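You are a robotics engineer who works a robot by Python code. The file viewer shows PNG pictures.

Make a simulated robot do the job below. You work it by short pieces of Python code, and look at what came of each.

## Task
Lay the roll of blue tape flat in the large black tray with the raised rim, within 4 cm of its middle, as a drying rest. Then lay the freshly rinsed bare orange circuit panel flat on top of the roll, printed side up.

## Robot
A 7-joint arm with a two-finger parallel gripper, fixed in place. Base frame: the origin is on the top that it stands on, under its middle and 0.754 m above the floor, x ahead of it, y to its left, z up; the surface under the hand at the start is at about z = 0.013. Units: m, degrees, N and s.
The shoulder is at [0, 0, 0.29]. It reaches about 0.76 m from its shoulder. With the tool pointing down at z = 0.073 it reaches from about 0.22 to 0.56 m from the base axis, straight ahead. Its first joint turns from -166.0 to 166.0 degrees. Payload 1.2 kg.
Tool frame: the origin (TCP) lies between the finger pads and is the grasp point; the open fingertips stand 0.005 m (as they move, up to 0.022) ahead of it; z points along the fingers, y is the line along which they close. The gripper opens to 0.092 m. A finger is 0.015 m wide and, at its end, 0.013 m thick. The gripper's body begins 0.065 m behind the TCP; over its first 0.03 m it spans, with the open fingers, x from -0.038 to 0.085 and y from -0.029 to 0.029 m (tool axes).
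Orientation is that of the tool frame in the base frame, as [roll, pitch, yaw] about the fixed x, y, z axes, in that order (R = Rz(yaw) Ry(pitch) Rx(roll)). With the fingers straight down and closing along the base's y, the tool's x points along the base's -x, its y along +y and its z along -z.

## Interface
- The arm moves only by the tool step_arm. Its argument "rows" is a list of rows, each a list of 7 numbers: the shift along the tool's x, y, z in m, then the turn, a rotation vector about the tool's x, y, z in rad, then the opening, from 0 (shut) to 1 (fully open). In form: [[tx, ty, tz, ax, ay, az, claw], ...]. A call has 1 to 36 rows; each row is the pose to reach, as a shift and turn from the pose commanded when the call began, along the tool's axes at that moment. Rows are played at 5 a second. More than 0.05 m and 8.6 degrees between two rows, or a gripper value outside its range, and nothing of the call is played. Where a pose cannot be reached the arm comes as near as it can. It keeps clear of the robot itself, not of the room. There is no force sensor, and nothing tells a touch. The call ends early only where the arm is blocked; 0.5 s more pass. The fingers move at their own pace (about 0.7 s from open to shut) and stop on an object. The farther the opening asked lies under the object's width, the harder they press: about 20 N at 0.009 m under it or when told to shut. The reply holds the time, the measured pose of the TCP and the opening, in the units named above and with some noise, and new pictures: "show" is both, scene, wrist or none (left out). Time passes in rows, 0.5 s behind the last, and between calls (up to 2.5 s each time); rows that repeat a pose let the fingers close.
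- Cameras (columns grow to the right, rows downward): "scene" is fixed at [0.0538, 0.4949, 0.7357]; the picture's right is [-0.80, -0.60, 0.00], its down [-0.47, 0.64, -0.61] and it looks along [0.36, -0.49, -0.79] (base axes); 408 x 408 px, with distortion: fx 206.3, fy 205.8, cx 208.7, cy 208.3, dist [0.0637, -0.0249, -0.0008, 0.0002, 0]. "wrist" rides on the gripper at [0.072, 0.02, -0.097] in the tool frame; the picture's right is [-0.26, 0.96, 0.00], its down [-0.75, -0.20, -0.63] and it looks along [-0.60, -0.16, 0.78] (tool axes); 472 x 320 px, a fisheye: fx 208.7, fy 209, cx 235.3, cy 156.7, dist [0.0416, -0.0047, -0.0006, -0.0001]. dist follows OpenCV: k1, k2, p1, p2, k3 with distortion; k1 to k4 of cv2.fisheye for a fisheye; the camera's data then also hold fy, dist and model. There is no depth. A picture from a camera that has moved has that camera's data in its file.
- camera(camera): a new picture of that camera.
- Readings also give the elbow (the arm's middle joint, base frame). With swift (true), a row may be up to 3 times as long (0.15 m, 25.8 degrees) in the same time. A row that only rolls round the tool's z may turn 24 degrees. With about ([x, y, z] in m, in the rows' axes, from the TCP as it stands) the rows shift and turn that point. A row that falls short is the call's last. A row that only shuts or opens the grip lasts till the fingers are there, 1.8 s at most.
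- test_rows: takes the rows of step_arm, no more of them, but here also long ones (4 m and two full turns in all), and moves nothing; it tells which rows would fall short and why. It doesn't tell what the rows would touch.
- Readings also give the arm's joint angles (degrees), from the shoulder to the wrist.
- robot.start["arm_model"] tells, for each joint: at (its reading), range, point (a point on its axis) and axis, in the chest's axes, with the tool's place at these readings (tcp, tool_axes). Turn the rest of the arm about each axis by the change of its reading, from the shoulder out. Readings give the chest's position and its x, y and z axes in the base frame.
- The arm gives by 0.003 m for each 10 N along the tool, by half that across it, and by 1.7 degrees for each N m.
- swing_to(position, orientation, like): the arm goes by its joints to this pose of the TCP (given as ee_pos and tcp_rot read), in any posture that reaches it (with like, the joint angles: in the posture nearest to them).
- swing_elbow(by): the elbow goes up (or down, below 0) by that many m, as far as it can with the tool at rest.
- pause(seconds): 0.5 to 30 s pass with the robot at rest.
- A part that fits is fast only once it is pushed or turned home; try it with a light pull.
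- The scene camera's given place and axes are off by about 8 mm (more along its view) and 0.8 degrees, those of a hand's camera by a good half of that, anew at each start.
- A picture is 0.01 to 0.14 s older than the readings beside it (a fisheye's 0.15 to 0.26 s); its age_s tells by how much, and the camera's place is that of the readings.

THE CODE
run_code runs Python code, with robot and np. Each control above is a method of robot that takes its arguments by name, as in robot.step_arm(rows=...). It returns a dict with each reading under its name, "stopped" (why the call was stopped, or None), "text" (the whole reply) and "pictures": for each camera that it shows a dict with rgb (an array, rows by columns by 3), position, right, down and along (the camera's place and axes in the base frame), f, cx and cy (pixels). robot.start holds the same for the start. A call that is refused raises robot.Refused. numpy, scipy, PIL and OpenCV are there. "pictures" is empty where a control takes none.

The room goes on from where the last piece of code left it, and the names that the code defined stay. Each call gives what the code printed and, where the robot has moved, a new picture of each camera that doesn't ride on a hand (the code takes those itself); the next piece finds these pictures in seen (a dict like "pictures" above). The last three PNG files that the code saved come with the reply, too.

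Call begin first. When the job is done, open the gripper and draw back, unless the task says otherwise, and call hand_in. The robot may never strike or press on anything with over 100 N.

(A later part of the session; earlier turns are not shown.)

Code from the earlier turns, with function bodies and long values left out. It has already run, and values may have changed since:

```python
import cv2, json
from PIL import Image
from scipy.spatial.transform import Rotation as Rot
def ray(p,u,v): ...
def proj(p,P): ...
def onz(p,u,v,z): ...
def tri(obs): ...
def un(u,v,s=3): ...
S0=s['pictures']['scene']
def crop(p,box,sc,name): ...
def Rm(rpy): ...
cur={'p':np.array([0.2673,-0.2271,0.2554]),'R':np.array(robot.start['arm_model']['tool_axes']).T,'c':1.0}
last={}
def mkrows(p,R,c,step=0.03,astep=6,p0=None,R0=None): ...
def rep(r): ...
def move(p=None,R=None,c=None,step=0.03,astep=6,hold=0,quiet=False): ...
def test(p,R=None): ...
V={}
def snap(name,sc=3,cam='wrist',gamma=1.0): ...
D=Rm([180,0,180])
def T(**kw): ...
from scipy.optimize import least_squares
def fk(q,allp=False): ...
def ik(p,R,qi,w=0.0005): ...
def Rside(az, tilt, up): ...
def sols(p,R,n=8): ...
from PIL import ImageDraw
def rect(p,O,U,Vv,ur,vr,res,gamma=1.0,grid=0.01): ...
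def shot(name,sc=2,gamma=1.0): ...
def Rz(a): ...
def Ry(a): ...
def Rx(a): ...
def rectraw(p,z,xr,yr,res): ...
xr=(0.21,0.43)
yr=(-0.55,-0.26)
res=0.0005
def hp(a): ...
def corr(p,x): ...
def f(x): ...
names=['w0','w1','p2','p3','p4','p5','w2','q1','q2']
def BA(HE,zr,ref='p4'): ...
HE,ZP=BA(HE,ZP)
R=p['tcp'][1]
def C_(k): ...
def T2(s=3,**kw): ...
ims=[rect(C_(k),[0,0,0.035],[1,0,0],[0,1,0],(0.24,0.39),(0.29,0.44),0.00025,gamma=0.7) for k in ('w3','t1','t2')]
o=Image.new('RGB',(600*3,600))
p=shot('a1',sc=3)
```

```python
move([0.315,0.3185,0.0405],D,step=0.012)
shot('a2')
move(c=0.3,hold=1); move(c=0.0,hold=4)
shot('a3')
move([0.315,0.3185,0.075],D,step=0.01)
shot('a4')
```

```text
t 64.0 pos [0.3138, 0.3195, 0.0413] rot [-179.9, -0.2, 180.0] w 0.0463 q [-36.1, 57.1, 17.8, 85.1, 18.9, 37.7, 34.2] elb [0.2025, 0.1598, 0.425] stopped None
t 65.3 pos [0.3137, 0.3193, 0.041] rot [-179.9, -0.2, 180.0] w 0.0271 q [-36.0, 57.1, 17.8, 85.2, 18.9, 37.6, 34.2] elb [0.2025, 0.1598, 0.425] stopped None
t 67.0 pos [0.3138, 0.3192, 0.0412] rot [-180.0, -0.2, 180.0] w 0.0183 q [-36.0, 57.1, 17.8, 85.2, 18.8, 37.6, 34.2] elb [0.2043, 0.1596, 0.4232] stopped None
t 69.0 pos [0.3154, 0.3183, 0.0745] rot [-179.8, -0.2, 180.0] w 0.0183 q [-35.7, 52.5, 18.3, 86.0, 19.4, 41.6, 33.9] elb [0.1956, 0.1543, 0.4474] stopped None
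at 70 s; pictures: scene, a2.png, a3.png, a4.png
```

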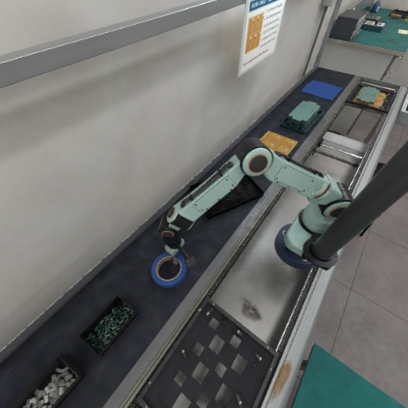

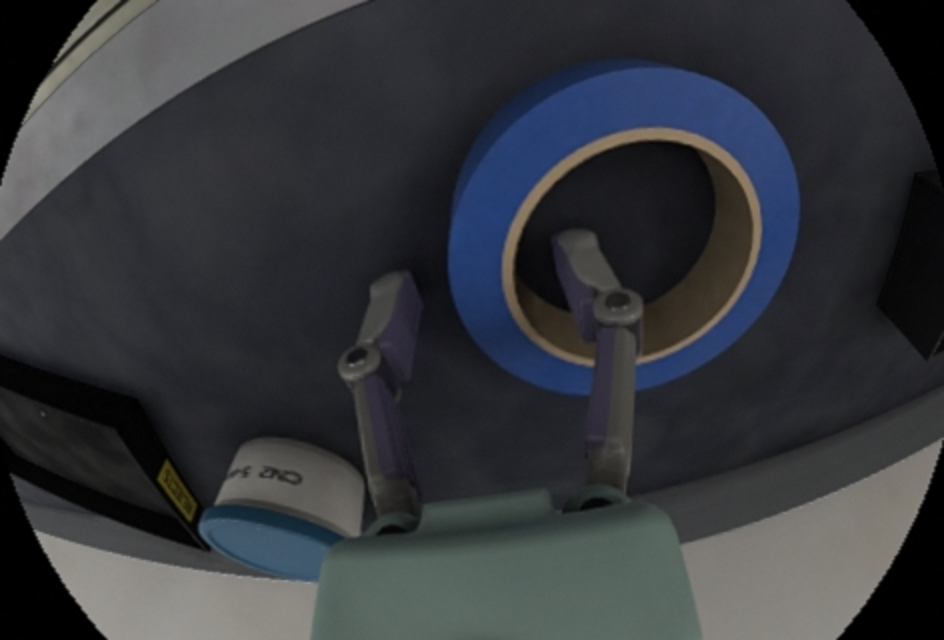

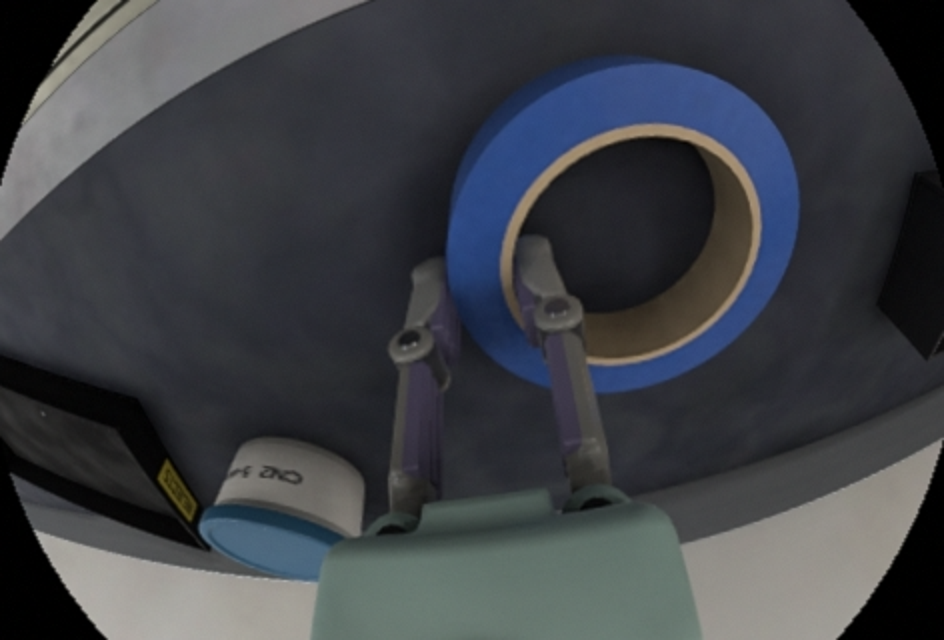

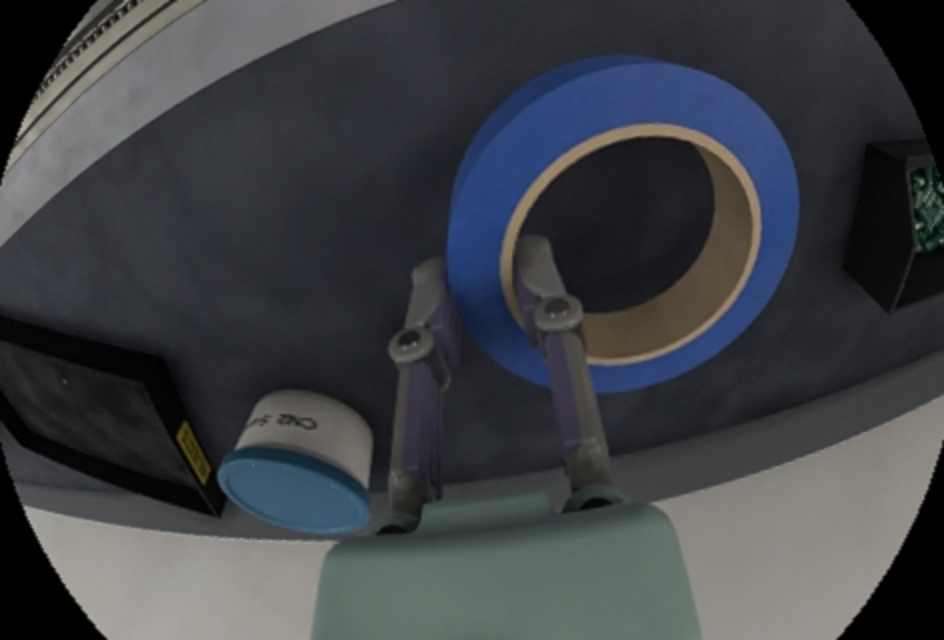

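```python
move([0.315,0.3185,0.15],D,step=0.02)
move([0.33,-0.093,0.15],D,step=0.025)
move([0.356,-0.093,0.085],D,step=0.015); shot('a5',sc=3,gamma=0.7)
TC=np.array([0.355,-0.046])
for az in (-40,-45,-50,-55,-60):
    h=np.array([np.cos(np.radians(az)),np.sin(np.radians(az))])
    for back in (0.11,0.16):
        p=np.r_[TC-back*h,0.052]
        S=sols(p,Rside(az,4,-1),5)
        print(az,back,p.round(3),[q.round(0).tolist() for q in S[:2]], fk(S[0],True)[2][4:6].round(3).tolist() if S else None)
```

```text
t 71.0 pos [0.3166, 0.3187, 0.1489] rot [-179.8, -0.2, 180.0] w 0.0183 q [-35.6, 43.5, 18.6, 84.7, 20.7, 51.7, 32.8] elb [0.1716, 0.1369, 0.4821] stopped None
t 75.1 pos [0.329, -0.0925, 0.1486] rot [-179.9, -0.2, -179.9] w 0.0183 q [11.6, 25.5, -5.3, 116.4, -2.7, 38.4, -14.8] elb [0.1473, -0.0303, 0.5397] stopped None
t 76.6 pos [0.3568, -0.0915, 0.0846] rot [-179.9, -0.2, -179.9] w 0.0183 q [11.4, 38.9, -4.3, 110.4, -2.9, 30.9, -13.3] elb [0.201, -0.0422, 0.4964] stopped None
-40 0.11 [0.271 0.025 0.052] [[-61.0, 88.0, 5.0, 126.0, 84.0, 10.0, 36.0], [-85.0, 90.0, -16.0, 128.0, 53.0, 16.0, 40.0]] [[0.076, 0.178, 0.075], [0.121, 0.15, 0.066]]
-40 0.16 [0.232 0.057 0.052] [[-106.0, 91.0, -24.0, 127.0, 33.0, 29.0, 43.0], [-117.0, 97.0, -34.0, 128.0, 15.0, 30.0, 47.0]] [[0.035, 0.198, 0.087], [0.083, 0.183, 0.066]]
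-45 0.11 [0.277 0.032 0.052] [[-59.0, 86.0, 5.0, 121.0, 84.0, 13.0, 29.0], [-88.0, 90.0, -22.0, 124.0, 45.0, 22.0, 35.0]] [[0.094, 0.199, 0.075], [0.139, 0.17, 0.066]]
-45 0.16 [0.242 0.067 0.052] [[-89.0, 85.0, -13.0, 121.0, 54.0, 31.0, 33.0], [-91.0, 86.0, -15.0, 121.0, 52.0, 31.0, 33.0]] [[0.055, 0.221, 0.084], [0.104, 0.205, 0.066]]
-50 0.11 [0.284 0.038 0.052] [[-58.0, 85.0, 5.0, 116.0, 84.0, 17.0, 22.0], [-65.0, 84.0, -2.0, 116.0, 75.0, 20.0, 24.0]] [[0.115, 0.218, 0.075], [0.159, 0.188, 0.066]]
-50 0.16 [0.252 0.077 0.052] [[-66.0, 84.0, 7.0, 113.0, 84.0, 26.0, 20.0], [-80.0, 84.0, -8.0, 114.0, 65.0, 33.0, 24.0]] [[0.079, 0.248, 0.077], [0.126, 0.226, 0.066]]
-55 0.11 [0.292 0.044 0.052] [[-93.0, 94.0, -37.0, 114.0, 26.0, 36.0, 32.0], [-66.0, 84.0, -6.0, 111.0, 71.0, 26.0, 18.0]] [[0.133, 0.223, 0.086], [0.18, 0.204, 0.066]]
-55 0.16 [0.263 0.085 0.052] [[-117.0, 113.0, -64.0, 111.0, -29.0, 46.0, 52.0], [-65.0, 84.0, 4.0, 106.0, 84.0, 30.0, 13.0]] [[0.111, 0.261, 0.099], [0.151, 0.245, 0.066]]
-60 0.11 [0.3   0.049 0.052] [[-80.0, 88.0, -26.0, 107.0, 46.0, 39.0, 21.0], [-67.0, 84.0, -11.0, 105.0, 68.0, 33.0, 14.0]] [[0.154, 0.238, 0.081], [0.202, 0.219, 0.066]]
-60 0.16 [0.275 0.093 0.052] [[-78.0, 85.0, -16.0, 101.0, 63.0, 44.0, 12.0], [-65.0, 84.0, 1.0, 98.0, 84.0, 35.0, 6.0]] [[0.126, 0.277, 0.076], [0.177, 0.262, 0.066]]
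at 77 s; pictures: scene, a5.png
```

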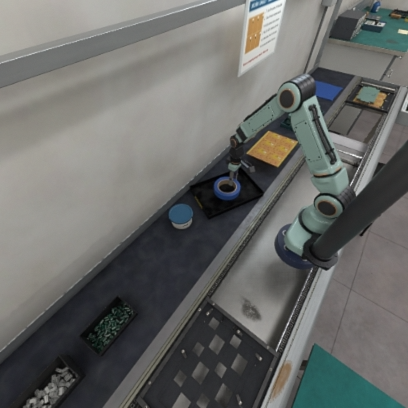

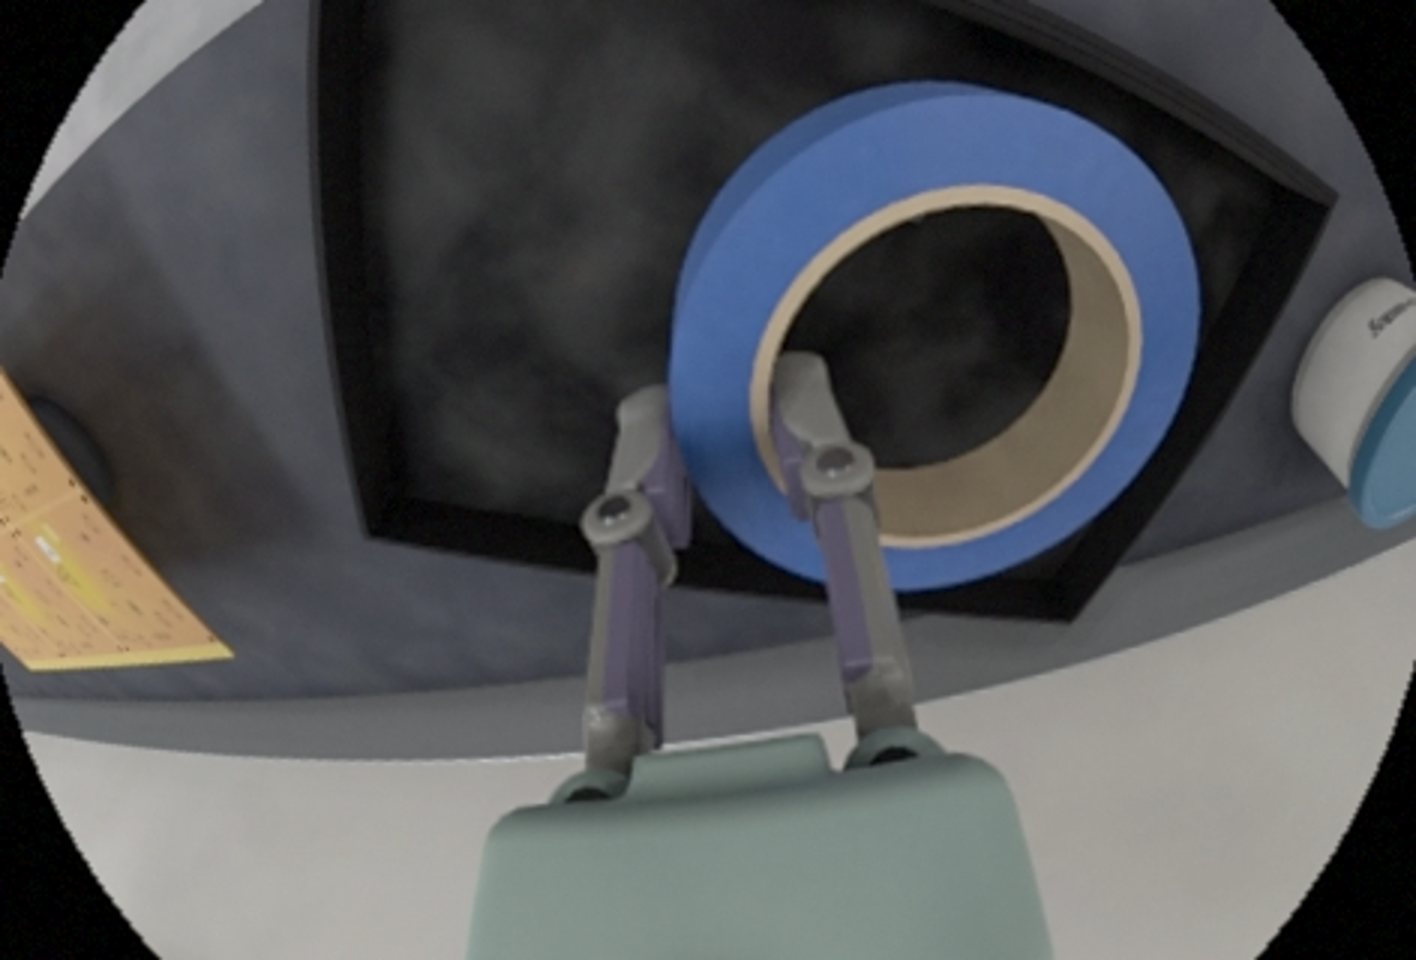

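```python
move([0.356,-0.0935,0.055],D,step=0.01)
for z in (0.049,0.046,0.044,0.0425):
    r=move([0.356,-0.0935,z],D,hold=1,quiet=True); print(z,r['ee_pos'],r['tcp_rot'],r['width'])
shot('a6',sc=3,gamma=0.7)
```

```text
t 78.5 pos [0.3564, -0.0932, 0.0544] rot [-179.8, -0.2, 180.0] w 0.0183 q [11.7, 43.7, -4.3, 110.1, -3.1, 26.3, -13.4] elb [0.2169, -0.0482, 0.4768] stopped None
0.049 [0.3543, -0.092, 0.048] [-179.9, -0.2, 180.0] 0.0183
0.046 [0.3548, -0.0943, 0.0449] [-179.8, -0.2, 180.0] 0.0183
0.044 [0.3543, -0.0937, 0.0435] [-180.0, -0.2, -179.9] 0.0183
0.0425 [0.3544, -0.0937, 0.0435] [-180.0, -0.2, -179.9] 0.0183
at 81 s; pictures: scene, a6.png
```

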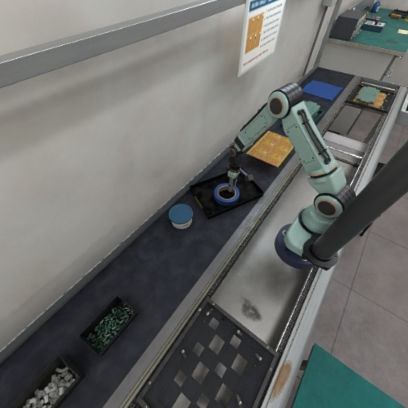

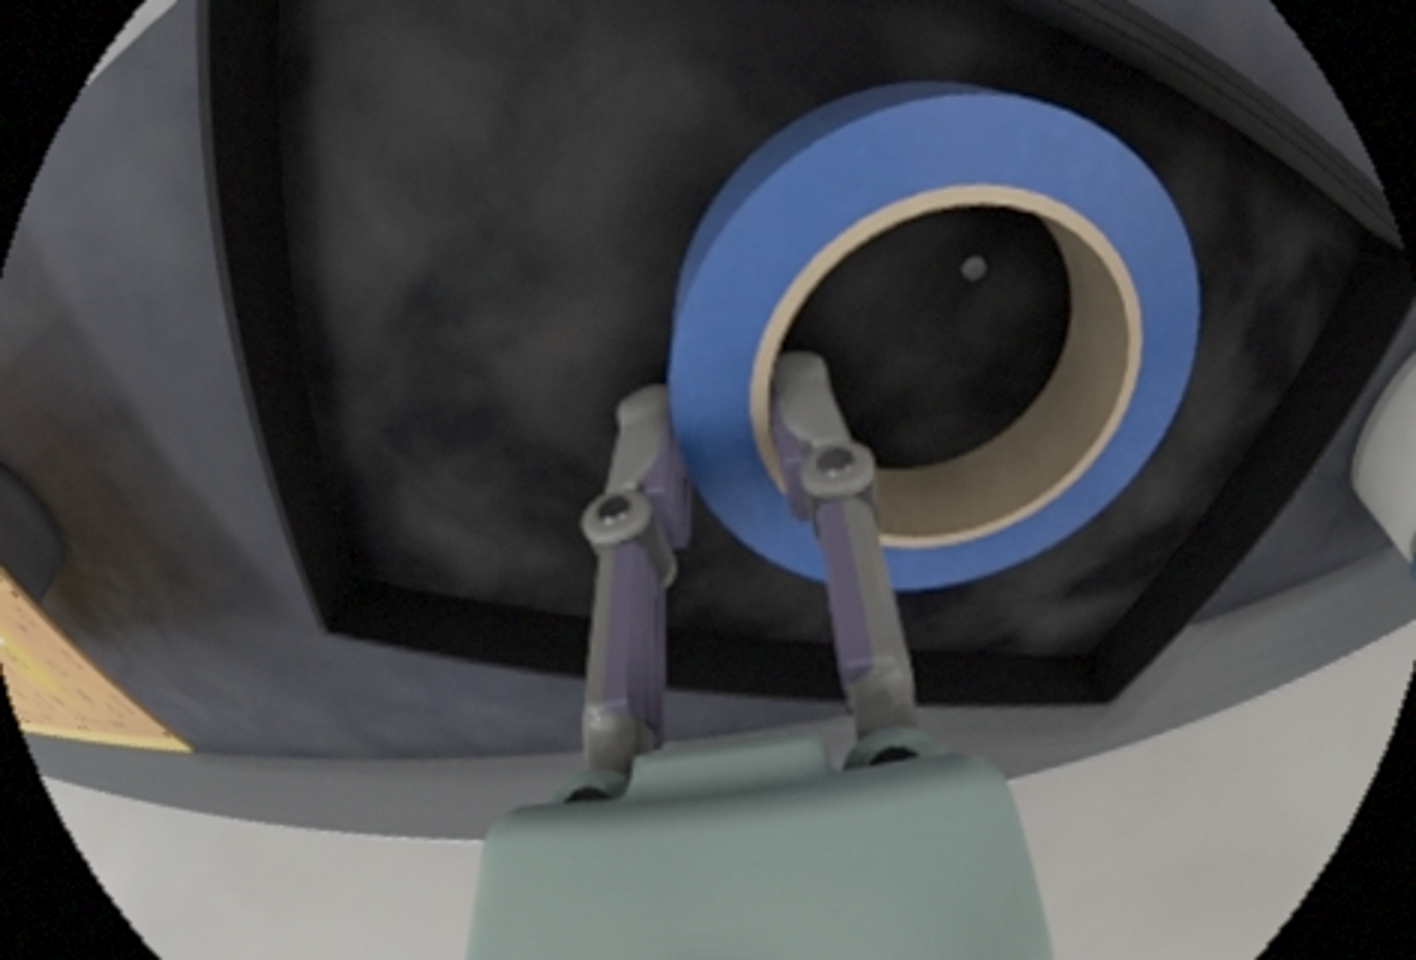

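```python
move([0.356,-0.0935,0.043],c=0.3,hold=2); move(c=0.5,hold=2)
move([0.355,-0.0935,0.10],D,step=0.012)
move([0.32,-0.06,0.17],D,c=1.0); shot('b1',sc=3,gamma=0.7)
rect(C_('b1'),[0,0,0.037],[1,0,0],[0,1,0],(0.2,0.54),(-0.26,0.14),0.0004,gamma=0.5,grid=0.02).save('c2.png')
```

```text
t 82.5 pos [0.3557, -0.0925, 0.0426] rot [-180.0, -0.2, -179.9] w 0.0275 q [11.8, 45.7, -4.2, 109.6, -3.2, 24.9, -13.4] elb [0.2194, -0.0496, 0.4713] stopped None
t 83.7 pos [0.3557, -0.0925, 0.0426] rot [-180.0, -0.2, -179.9] w 0.0458 q [11.8, 45.7, -4.2, 109.6, -3.2, 24.9, -13.4] elb [0.2194, -0.0496, 0.4713] stopped None
t 85.3 pos [0.3566, -0.0928, 0.0982] rot [-180.0, -0.2, 180.0] w 0.0458 q [11.5, 36.5, -4.6, 110.7, -3.1, 33.0, -13.5] elb [0.1944, -0.0444, 0.5069] stopped None
t 86.7 pos [0.3214, -0.06, 0.1706] rot [-179.9, -0.1, 180.0] w 0.0918 q [8.0, 20.3, -3.0, 119.3, -1.2, 40.5, -10.0] elb [0.1295, -0.0182, 0.5536] stopped None
at 87 s; pictures: scene, b1.png, c2.png
```

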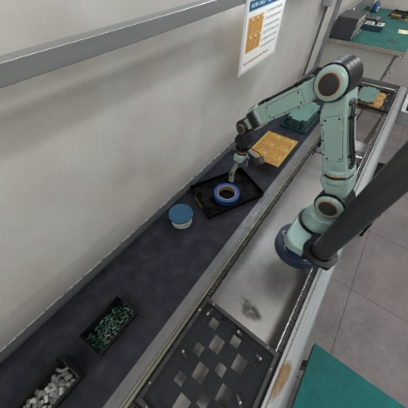

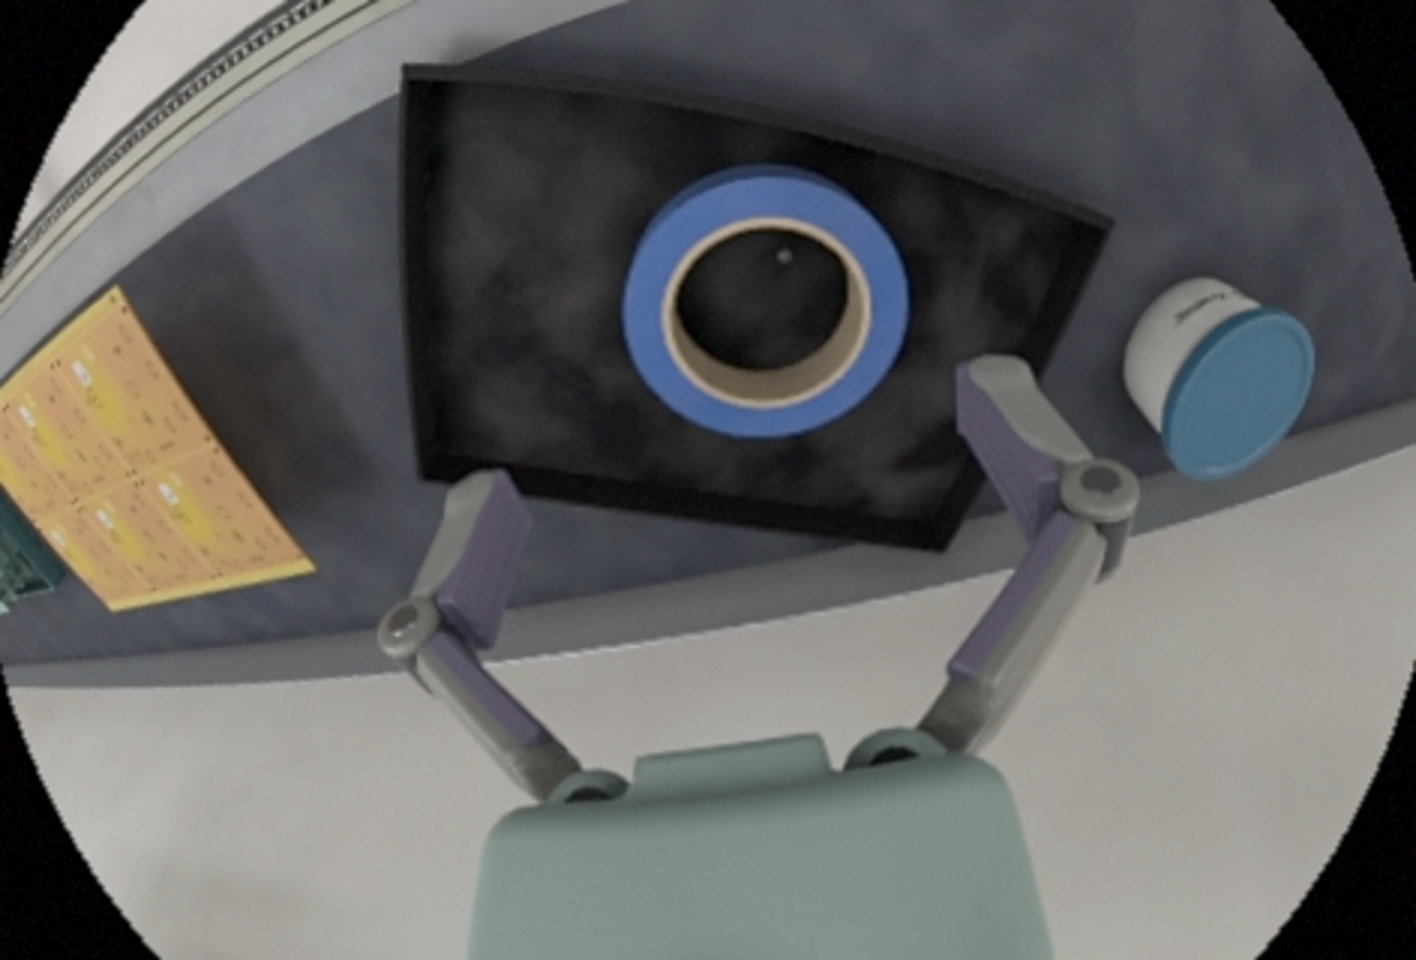

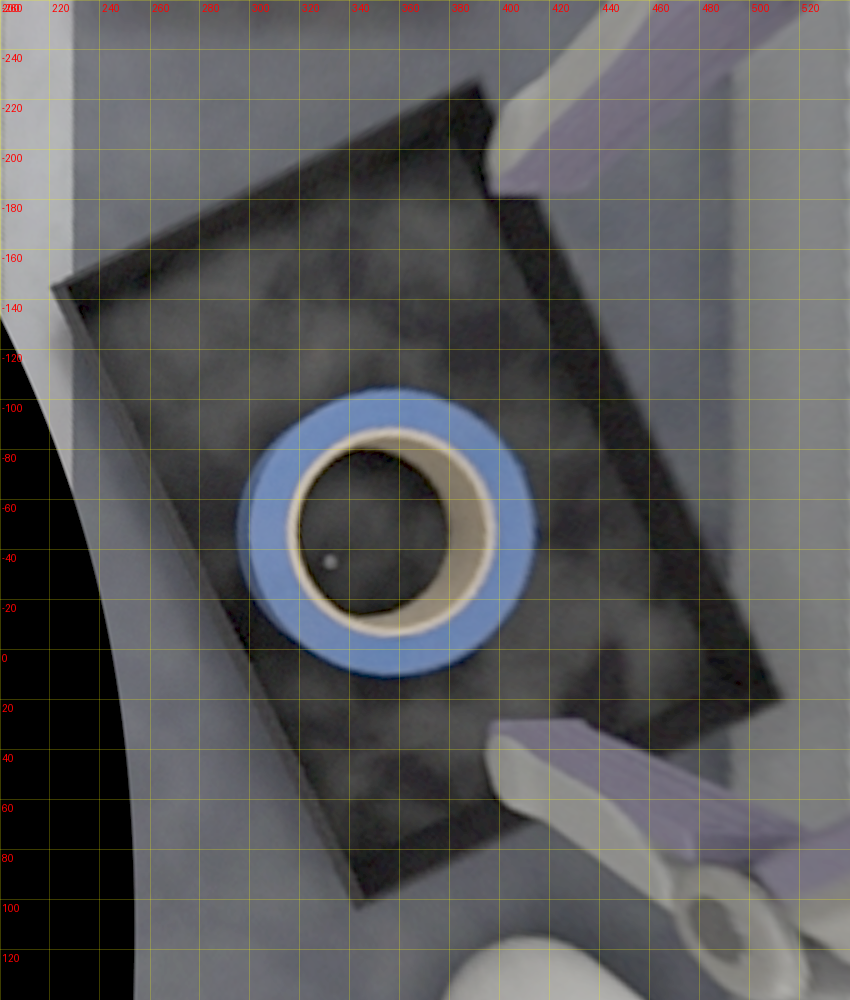

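```python
def Ts(sc,**kw): return tri([(S0,*un(*sc))]+[(C_(k),*un(*v)) for k,v in kw.items()])
print('pallet corner',Ts((627,897),t2=(258,185,2)))
print('pallet corner2',Ts((835,1068),t2=(38,224,2)))
print('screw',Ts((641,911),t2=(220,195,2)),Ts((598,930),t2=(240,132,2)),'pin',Ts((624,941),t2=(194,152,2)))
# rail lines: intersect planes from two views
def railpts(k,pts,s): return [ray(C_(k),*un(u,v,s)) for u,v in pts]
def xz(rays):
    A=[];b=[]
    for o,d in rays:
        n=np.array([d[2],-d[0]]);n/=np.linalg.norm(n);A.append(n);b.append(n@o[[0,2]])
    return np.linalg.lstsq(np.array(A),np.array(b),rcond=None)[0].round(4)
ims=[rect(C_(k),[0,0,0.012],[1,0,0],[0,1,0],(0.1,0.3),(y-0.05,y+0.05),0.0002,gamma=0.8) for k,y in (('w2',-0.1),('t3',0.12),('p1',-0.12),('w3',0.3))]
o=Image.new('RGB',(1000,1500))
for i,im in enumerate(ims[:3]): o.paste(im,(0,500*i))
o.save('c1.png')
move([0.32,0.0,0.2],D,c=0.3)
test([0.28,0.06,0.16],Rside(-55,25,-1))
```

```text
pallet corner (array([ 0.1633,  0.3502, -0.0043]), [0.0025, 0.0025])
pallet corner2 (array([-0.0838,  0.3531,  0.0048]), [0.0017, 0.0017])
screw (array([0.1409, 0.3537, 0.0114]), [0.0007, 0.0007]) (array([0.167 , 0.3947, 0.0104]), [0.0003, 0.0003]) pin (array([0.1372, 0.3889, 0.0218]), [0.0003, 0.0003])
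t 88.6 pos [0.3195, -0.0003, 0.1996] rot [-179.9, -0.1, -179.9] w 0.0272 q [1.7, 15.3, 2.2, 118.8, 1.0, 46.0, -0.4] elb [0.1058, -0.0018, 0.5641] stopped None
every row is in reach
at 89 s; pictures: scene, c1.png
```

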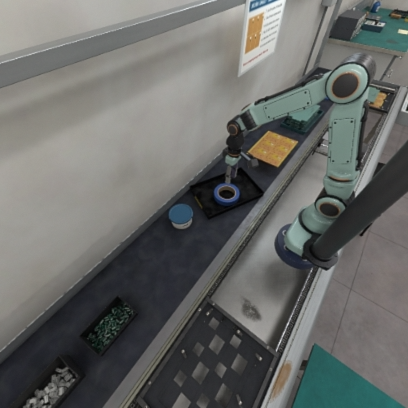

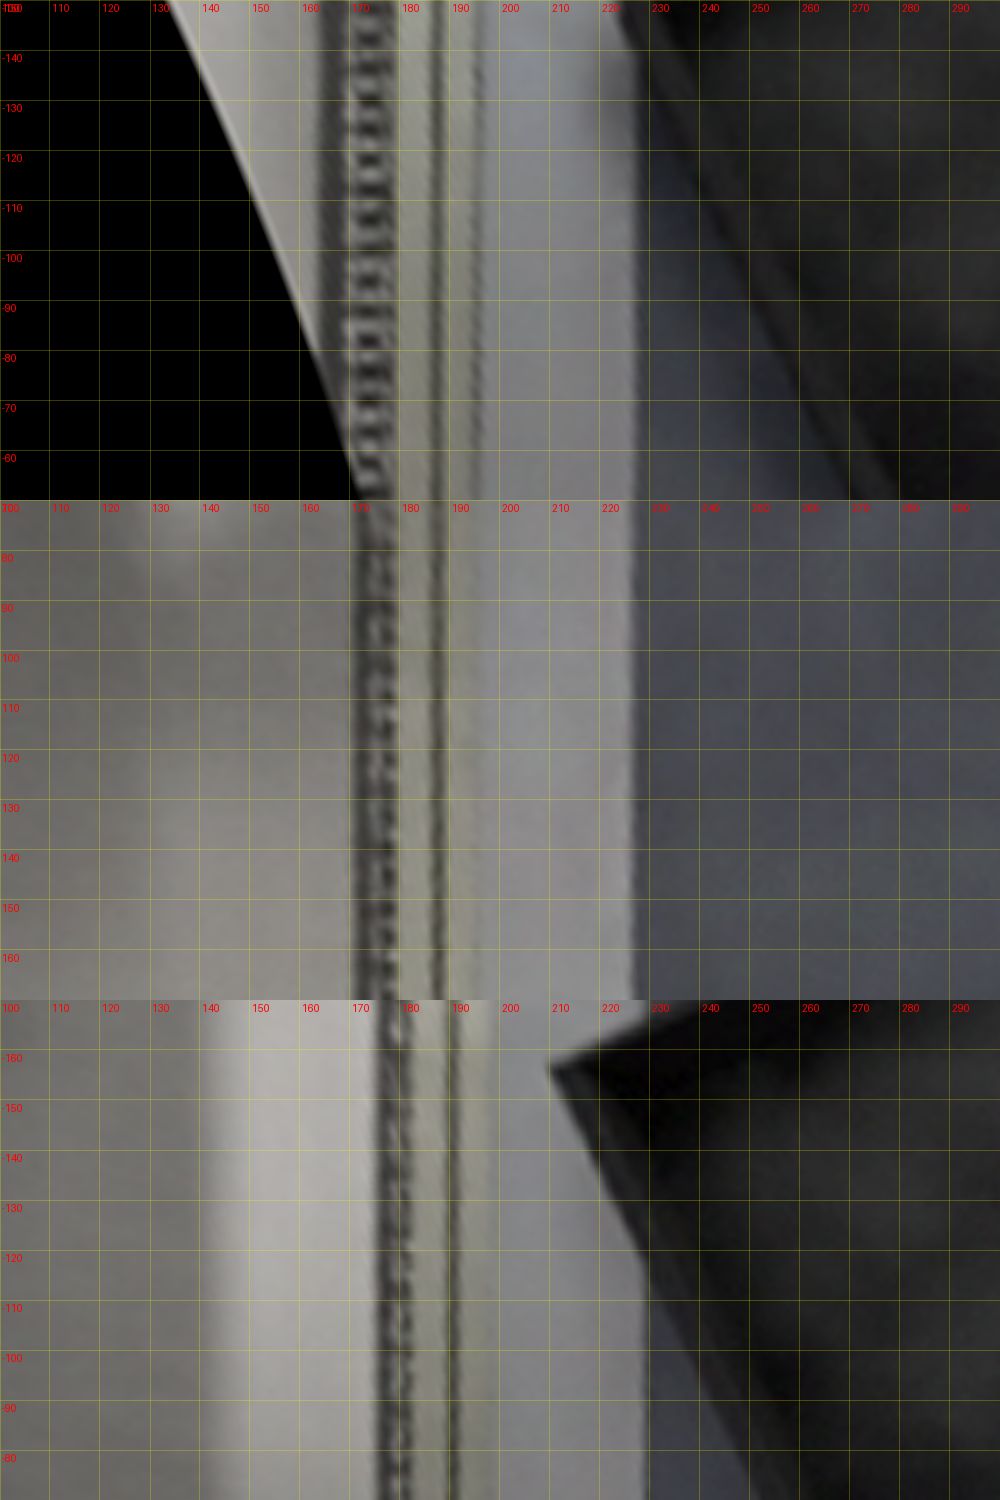

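```python
move([0.28,0.06,0.16],Rside(-55,25,-1))
test([0.275,0.07,0.11],Rside(-55,6,-1))
move([0.275,0.07,0.11],Rside(-55,6,-1)); shot('d1',sc=3,gamma=0.6)
p=robot.camera(camera='scene')['pictures']['scene']; V['sd1']=p
q=dict(p);q['rgb']=(255*(p['rgb']/255.)**0.7).astype(np.uint8);crop(q,(170,160,310,300),8,'c1.png')
```

```text
t 91.8 pos [0.2811, 0.0596, 0.1585] rot [-115.1, 0.0, -145.2] w 0.0272 q [-50.5, 44.3, 11.3, 132.3, 72.3, 22.5, 6.6] elb [0.1372, 0.1745, 0.4769] stopped None
every row is in reach
t 93.2 pos [0.2751, 0.0697, 0.1108] rot [-96.0, 0.1, -144.8] w 0.0272 q [-71.2, 70.4, -6.7, 119.9, 70.4, 30.6, 15.6] elb [0.094, 0.265, 0.3608] stopped None
at 94 s; pictures: scene, d1.png, c1.png
```

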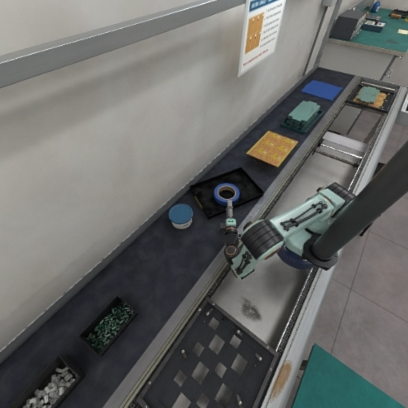

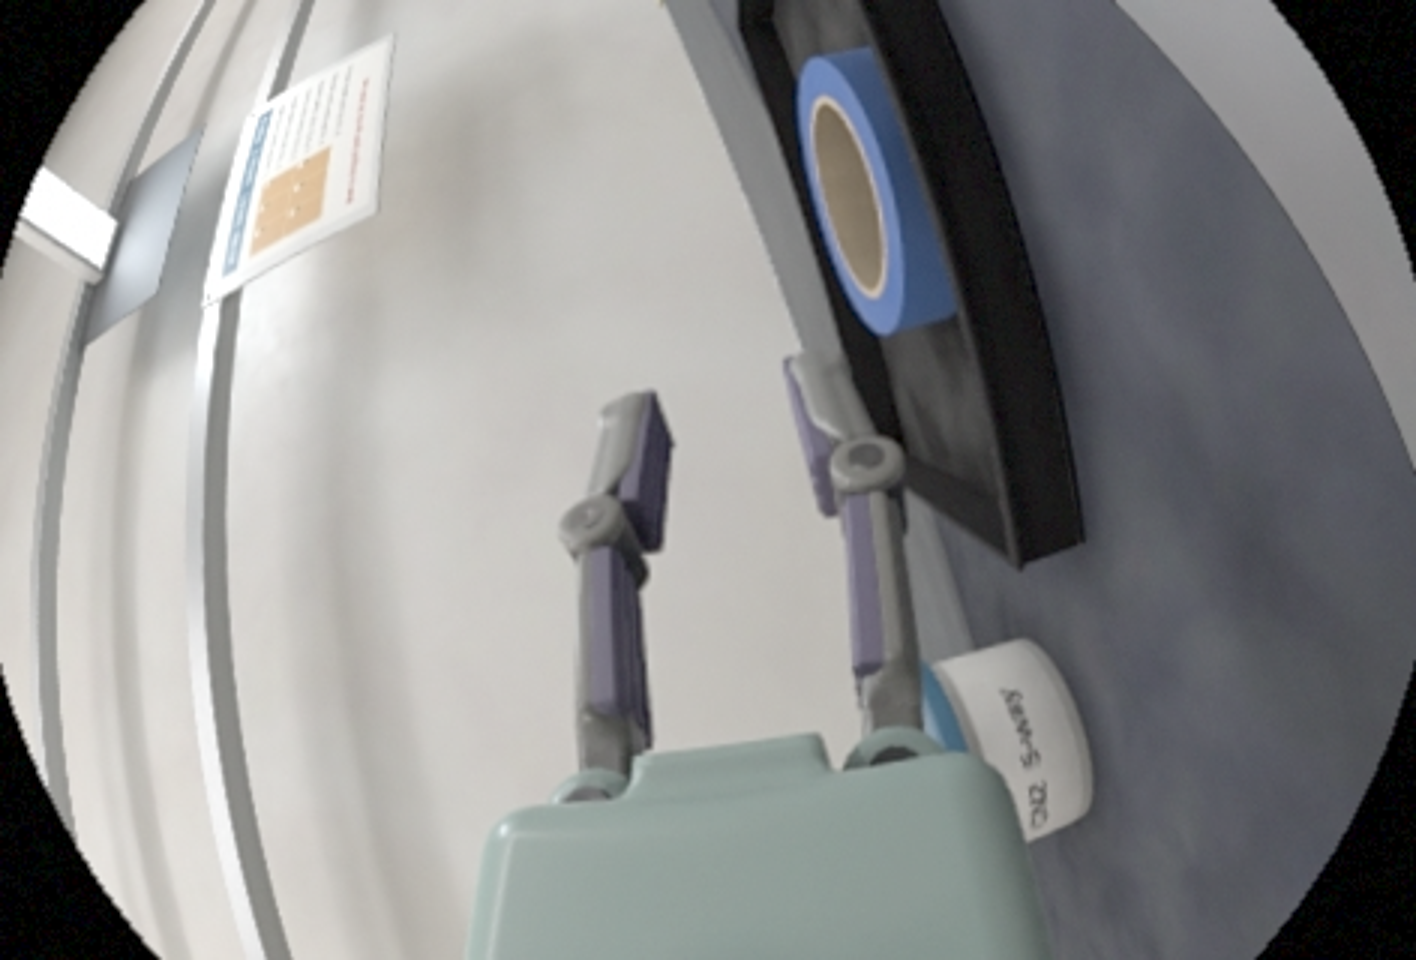

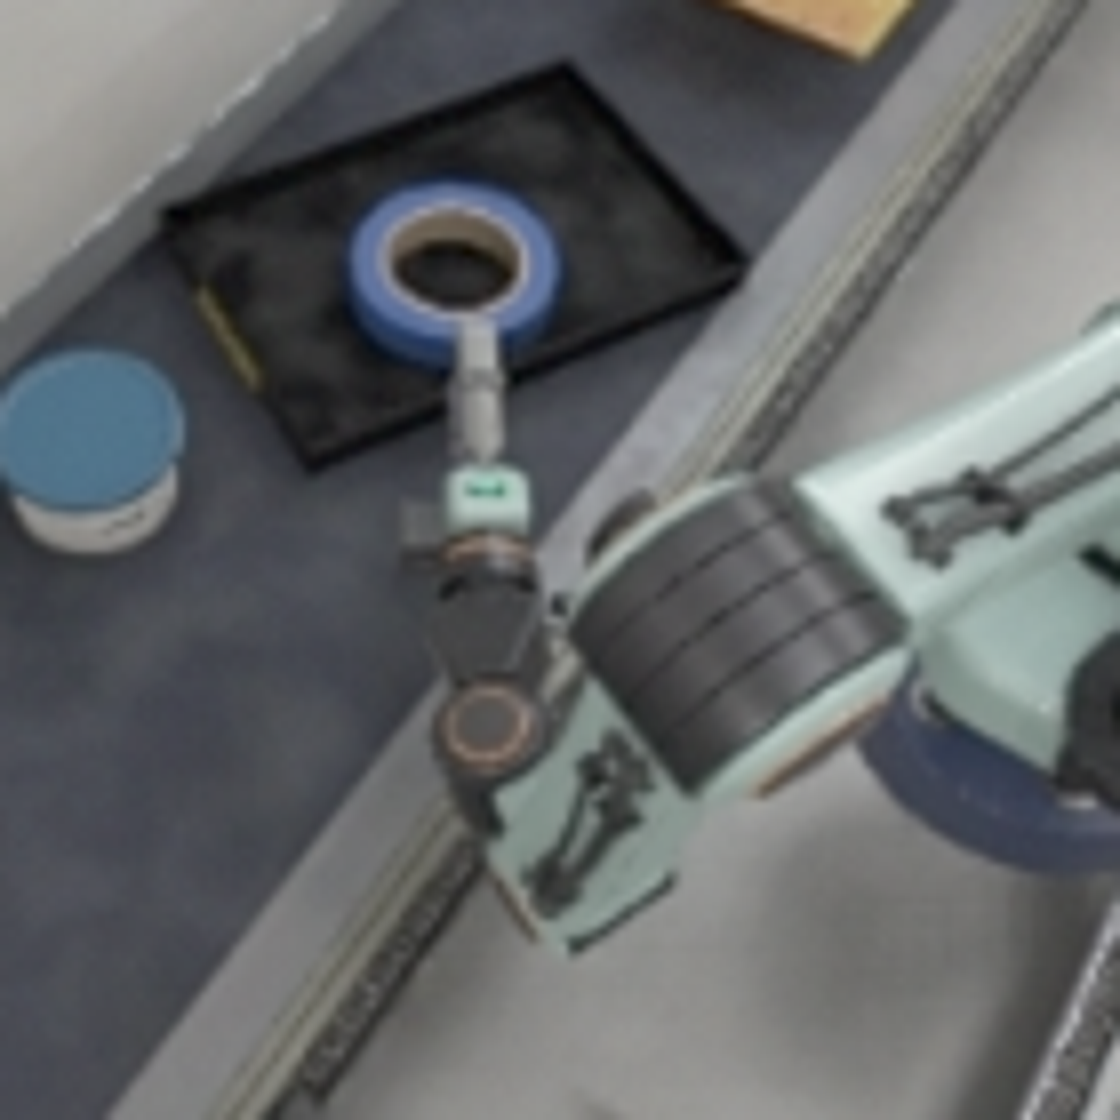

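```python
SP=np.array([[0.236,-0.291,0.073],[0.4055,-0.291,0.073],[0.4055,-0.528,0.073],[0.236,-0.528,0.073],[0.2219,-0.1454,0.035],[0.3913,-0.2281,0.035],[0.3449,0.106,0.035],[0.5136,0.0218,0.035],[0.315,0.3655,0.035],[0.357,-0.047,0.038],[0.3409,-0.0335,0.0147]])
def c8(u,v): return ((u+.5)/8-.5+170,(v+.5)/8-.5+160)
SU=np.array([un(834,501),un(739,460),un(806,393),un(894,425),c8(752,270),c8(568,58),c8(312,474),c8(155,212),un(510,817),c8(455,262),un(683,598)])
f=lambda x: np.r_[(proj(corr(S0,x),SP)-SU).ravel(),0.4*x[:3]/0.008,0.4*x[3:]/0.014]
r=least_squares(f,np.zeros(6),x_scale=0.01);SE=r.x;print(SE.round(4),r.fun.round(1))
Sc=corr(S0,SE)
q=np.array(last['r']['joint angles']);tp,tR,P=fk(q,True);print(P[4:].round(3))
q2=q.copy();q2[5]+=5; ax6=Rot.from_matrix(fk(q2)[1]@tR.T).as_rotvec();ax6/=np.linalg.norm(ax6);print('ax6',ax6.round(2))
def to8(P): return ((proj(Sc,P)-[170,160]+.5)*8-.5).round(0)
for L in (-0.05,-0.04,-0.03,0,0.03,0.04,0.05): print(L,to8(P[5]+L*ax6))
print('tip',to8(tp+tR[:,2]*0.02-tR[:,1]*0.02),'j7',to8(P[6]),'j5',to8(P[4]))
print('tray c top',T2(w0=(1250,232),w2=(1013,262),t3=(499,133,2),d1=(1021,569),b1=(1115,221),a5=(1338,197)))
print('tray b top',T2(b1=(420,478),a5=(366,537),a6=(327,632),q2=(835,408,2)))
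# overlay rim and roll tops on side view
im=Image.open('d1.png').convert('RGB');d=ImageDraw.Draw(im)
an=np.linspace(0,2*np.pi,60)
for z,col in ((0.038,(255,0,0)),):
    for rad in (0.056,0.038):
        for u,v in proj(C_('d1'),np.c_[0.356+rad*np.cos(an),-0.047+rad*np.sin(an),np.full(60,z)]): d.ellipse([3*u+1-1,3*v+1-1,3*u+2,3*v+2],fill=col)
TR=np.array([[0.2219,-0.1454],[0.3913,-0.2281],[0.5136,0.0218],[0.3449,0.1055]])
for z,col in ((0.035,(0,255,0)),(0.012,(255,255,0))):
  for i in range(4):
    for u,v in proj(C_('d1'),np.c_[np.linspace(TR[i],TR[(i+1)%4],30),np.full(30,z)]): d.ellipse([3*u+1-1,3*v+1-1,3*u+2,3*v+2],fill=col)
im.crop((680,0,1160,620)).resize((960,1240),Image.BICUBIC).save('c2.png')
```

```text
[-0.0033 -0.0075  0.0099 -0.0142  0.0067  0.0057] [ 0.   0.3 -0.2  0.2 -0.3 -0.3  0.4  0.1  0.3 -0.3  0.1  0.5 -0.6 -1.7
  0.2  0.6  0.2  0.2 -0.2  0.2 -0.1  0.3 -0.2 -0.4  0.5 -0.4  0.2  0.2]
[[0.114 0.25  0.143]
 [0.162 0.228 0.131]
 [0.202 0.172 0.124]]
ax6 [-0.28 -0.07 -0.96]
-0.05 [[476. 695.]]
-0.04 [[481. 709.]]
-0.03 [[486. 723.]]
0 [[501. 763.]]
0.03 [[515. 800.]]
0.04 [[519. 812.]]
0.05 [[523. 824.]]
tip [[477. 331.]] j7 [[490. 613.]] j5 [[584. 868.]]
tray c top (array([0.3443, 0.1061, 0.0353]), [0.0011, 0.0008, 0.0017, 0.0013, 0.001, 0.0008])
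tray b top (array([ 0.3924, -0.2292,  0.0352]), [0.0012, 0.0007, 0.0016, 0.0007])
at 94 s; pictures: c2.png
```

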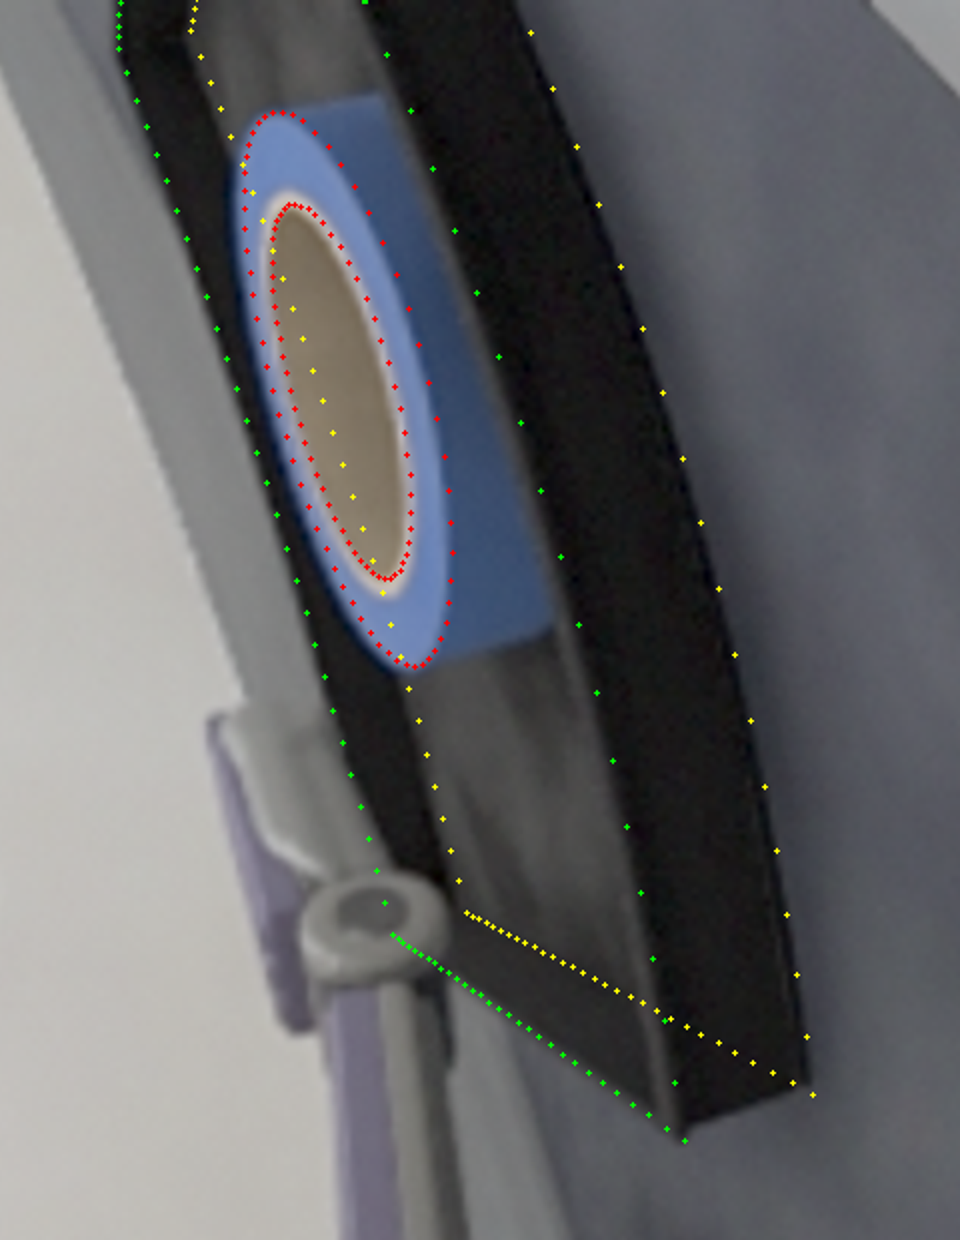

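```python
move([0.28,0.06,0.17],Rside(-55,30,-1))
move([0.28,0.2,0.28],D)
Rl=Rz(-50)@D
test([0.24,0.28,0.34],Rl)
move([0.24,0.28,0.34],Rl); r=robot.pause(seconds=0.5)
acc=np.mean([robot.camera(camera='scene')['pictures']['scene']['rgb'].astype(float) for i in range(4)],0).astype(np.uint8)
Sq=dict(Sc);Sq['rgb']=acc
R=cur['R'];tp=cur['p']
u,v=proj(Sc,tp-R[:,2]*0.09+R[:,0]*0.03)[0];print(u,v)
q=dict(Sq);q['rgb']=(255*(acc/255.)**0.7).astype(np.uint8);crop(q,(int(u-60),int(v-70),int(u+60),int(v+70)),8,'c1.png')
rect(Sq,tp+R[:,2]*-0.11,R[:,1],R[:,0],(-0.07,0.07),(-0.06,0.14),0.0002,gamma=0.7).save('c2.png')
```

```text
t 95.2 pos [0.2797, 0.0606, 0.1693] rot [-120.0, -0.1, -144.7] w 0.0272 q [-62.1, 37.3, -5.8, 134.2, 57.4, 24.0, 3.8] elb [0.0952, 0.1741, 0.5021] stopped None
t 98.3 pos [0.2804, 0.2003, 0.2804] rot [-180.0, 0.0, 179.9] w 0.0272 q [-31.7, 11.8, 5.0, 104.4, 2.4, 63.9, 34.6] elb [0.0733, 0.0474, 0.5675] stopped None
every row is in reach
t 100.6 pos [0.2394, 0.2794, 0.3391] rot [-179.9, 0.2, 130.1] w 0.0272 q [-38.9, 14.7, 16.9, 87.9, 20.3, 77.3, 85.4] elb [0.0723, 0.0711, 0.5618] stopped None
198.9165344701478 201.1713540365475
at 101 s; pictures: scene, c1.png, c2.png
```

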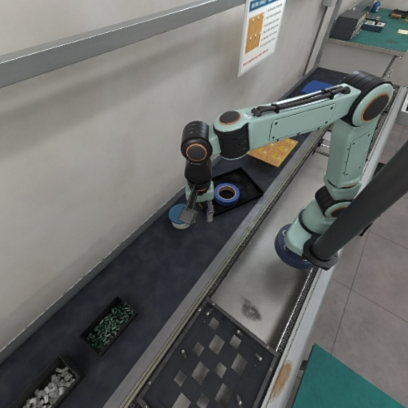

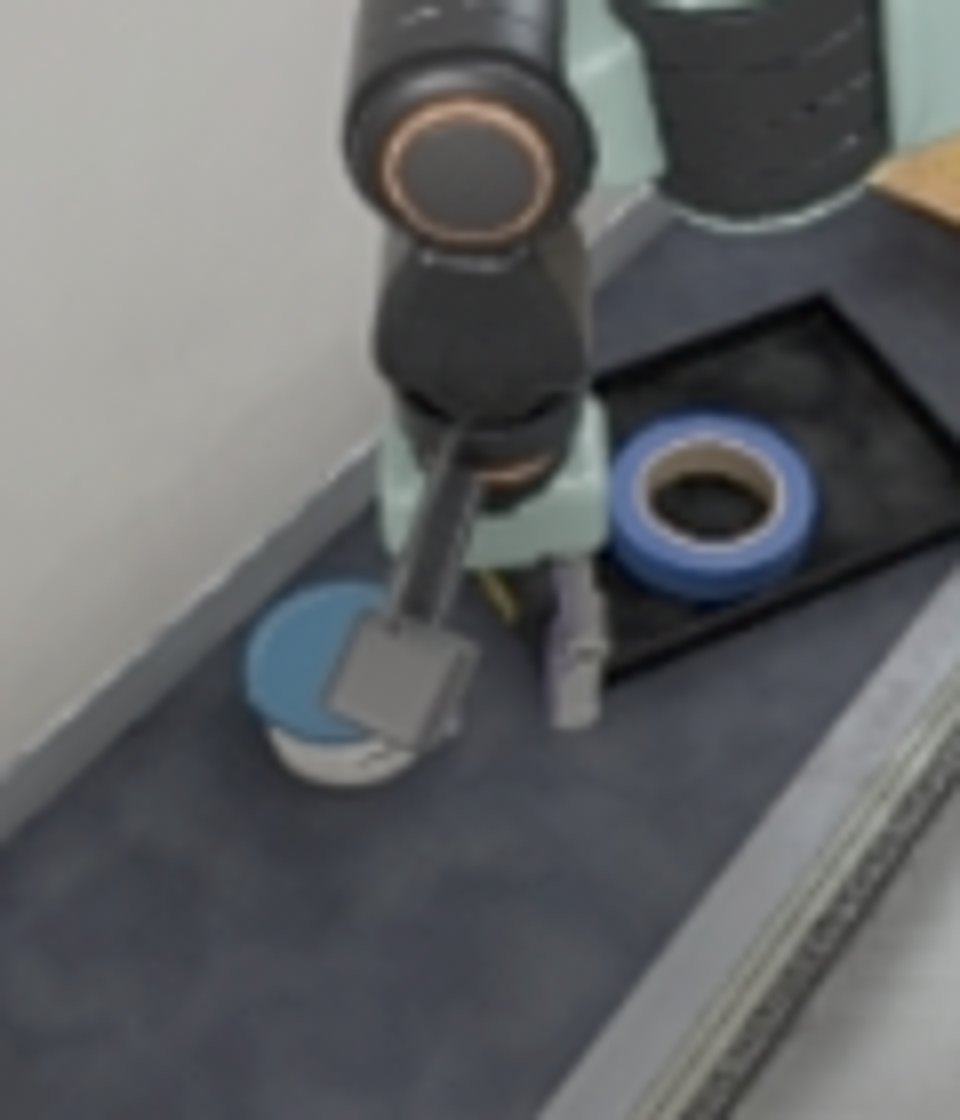

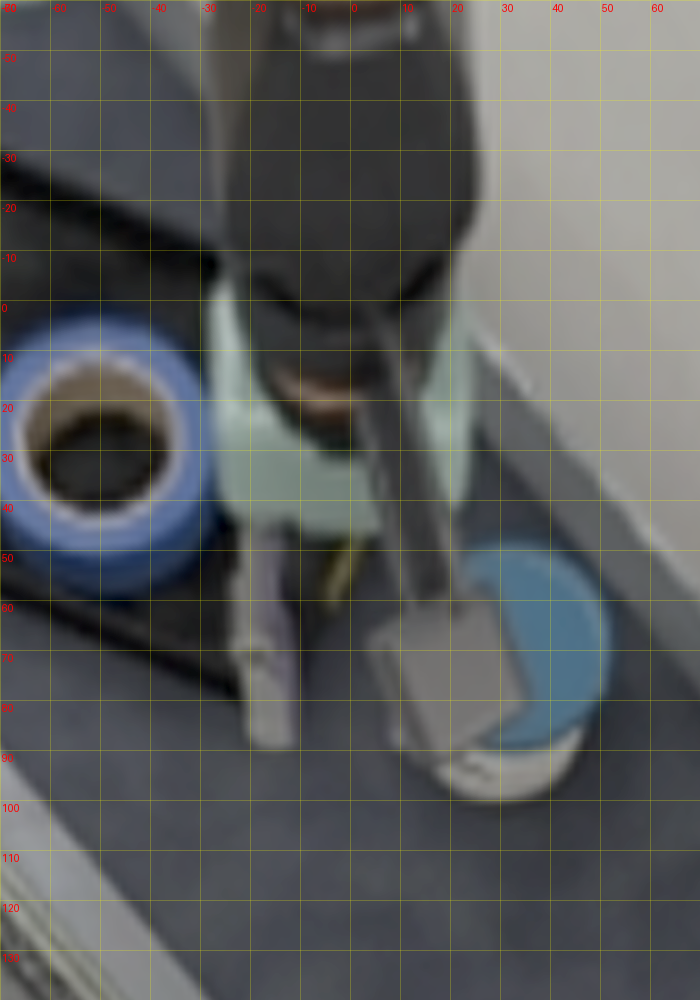

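```python
TC=np.array([0.356,-0.047]);AZ=-47;hh=np.array([np.cos(np.radians(AZ)),np.sin(np.radians(AZ))])
def PP(back,z): return np.r_[TC-back*hh,z]
move([0.28,0.12,0.24],D,c=0.2)
move(PP(0.13,0.16),Rside(AZ,30,-1))
test(PP(0.13,0.09),Rside(AZ,4,-1))
move(PP(0.13,0.09),Rside(AZ,4,-1),step=0.02,astep=5)
test(PP(0.13,0.05),Rside(AZ,3.5,-1))
for z in (0.07,0.062,0.057,0.053,0.05):
    r=move(PP(0.13,z),Rside(AZ,3.5,-1),step=0.01,hold=1,quiet=True)
    e=np.array(r['ee_pos'])-cur['p']; er=np.degrees(Rot.from_matrix(Rm(r['tcp_rot'])@cur['R'].T).as_rotvec())
    print(z,e.round(4),er.round(2),r['joint angles'])
    if e[2]>0.002 or np.linalg.norm(er)>0.8: break
shot('d2',sc=3,gamma=0.6)
```

```text
t 103.4 pos [0.2788, 0.1194, 0.2408] rot [179.7, 0.0, -180.0] w 0.0186 q [-19.5, 7.9, 4.1, 118.8, 0.6, 53.2, 23.0] elb [0.0633, 0.0251, 0.5706] stopped None
t 106.6 pos [0.2681, 0.0486, 0.1605] rot [-120.0, 0.2, -136.7] w 0.0186 q [-55.1, 37.2, 6.4, 143.9, 62.5, 14.3, 9.6] elb [0.1132, 0.1688, 0.5025] stopped None
every row is in reach
t 108.3 pos [0.2667, 0.0476, 0.0893] rot [-94.0, 0.0, -137.0] w 0.0186 q [-73.0, 77.2, -5.2, 126.4, 69.3, 22.5, 27.4] elb [0.0849, 0.2759, 0.3272] stopped None
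every row is in reach
0.07 [-0.0001  0.0009  0.0009] [-0. -0. -0.] [-73.0, 81.5, -5.2, 122.4, 69.4, 23.0, 27.7]
0.062 [-0.0002  0.0002  0.0005] [-0. -0. -0.] [-73.0, 83.0, -5.1, 121.0, 69.3, 23.0, 27.9]
0.057 [-0.0007  0.0007 -0.0002] [-0. -0. -0.] [-73.0, 84.1, -5.1, 120.0, 69.3, 23.1, 27.9]
0.053 [0.0013 0.     0.0004] [-0. -0. -0.] [-73.0, 84.7, -5.0, 119.4, 69.2, 23.2, 28.0]
0.05 [-0.0005  0.0007 -0.001 ] [-0. -0. -0.] [-73.0, 85.4, -5.0, 118.7, 69.2, 23.2, 28.0]
at 113 s; pictures: scene, d2.png
```

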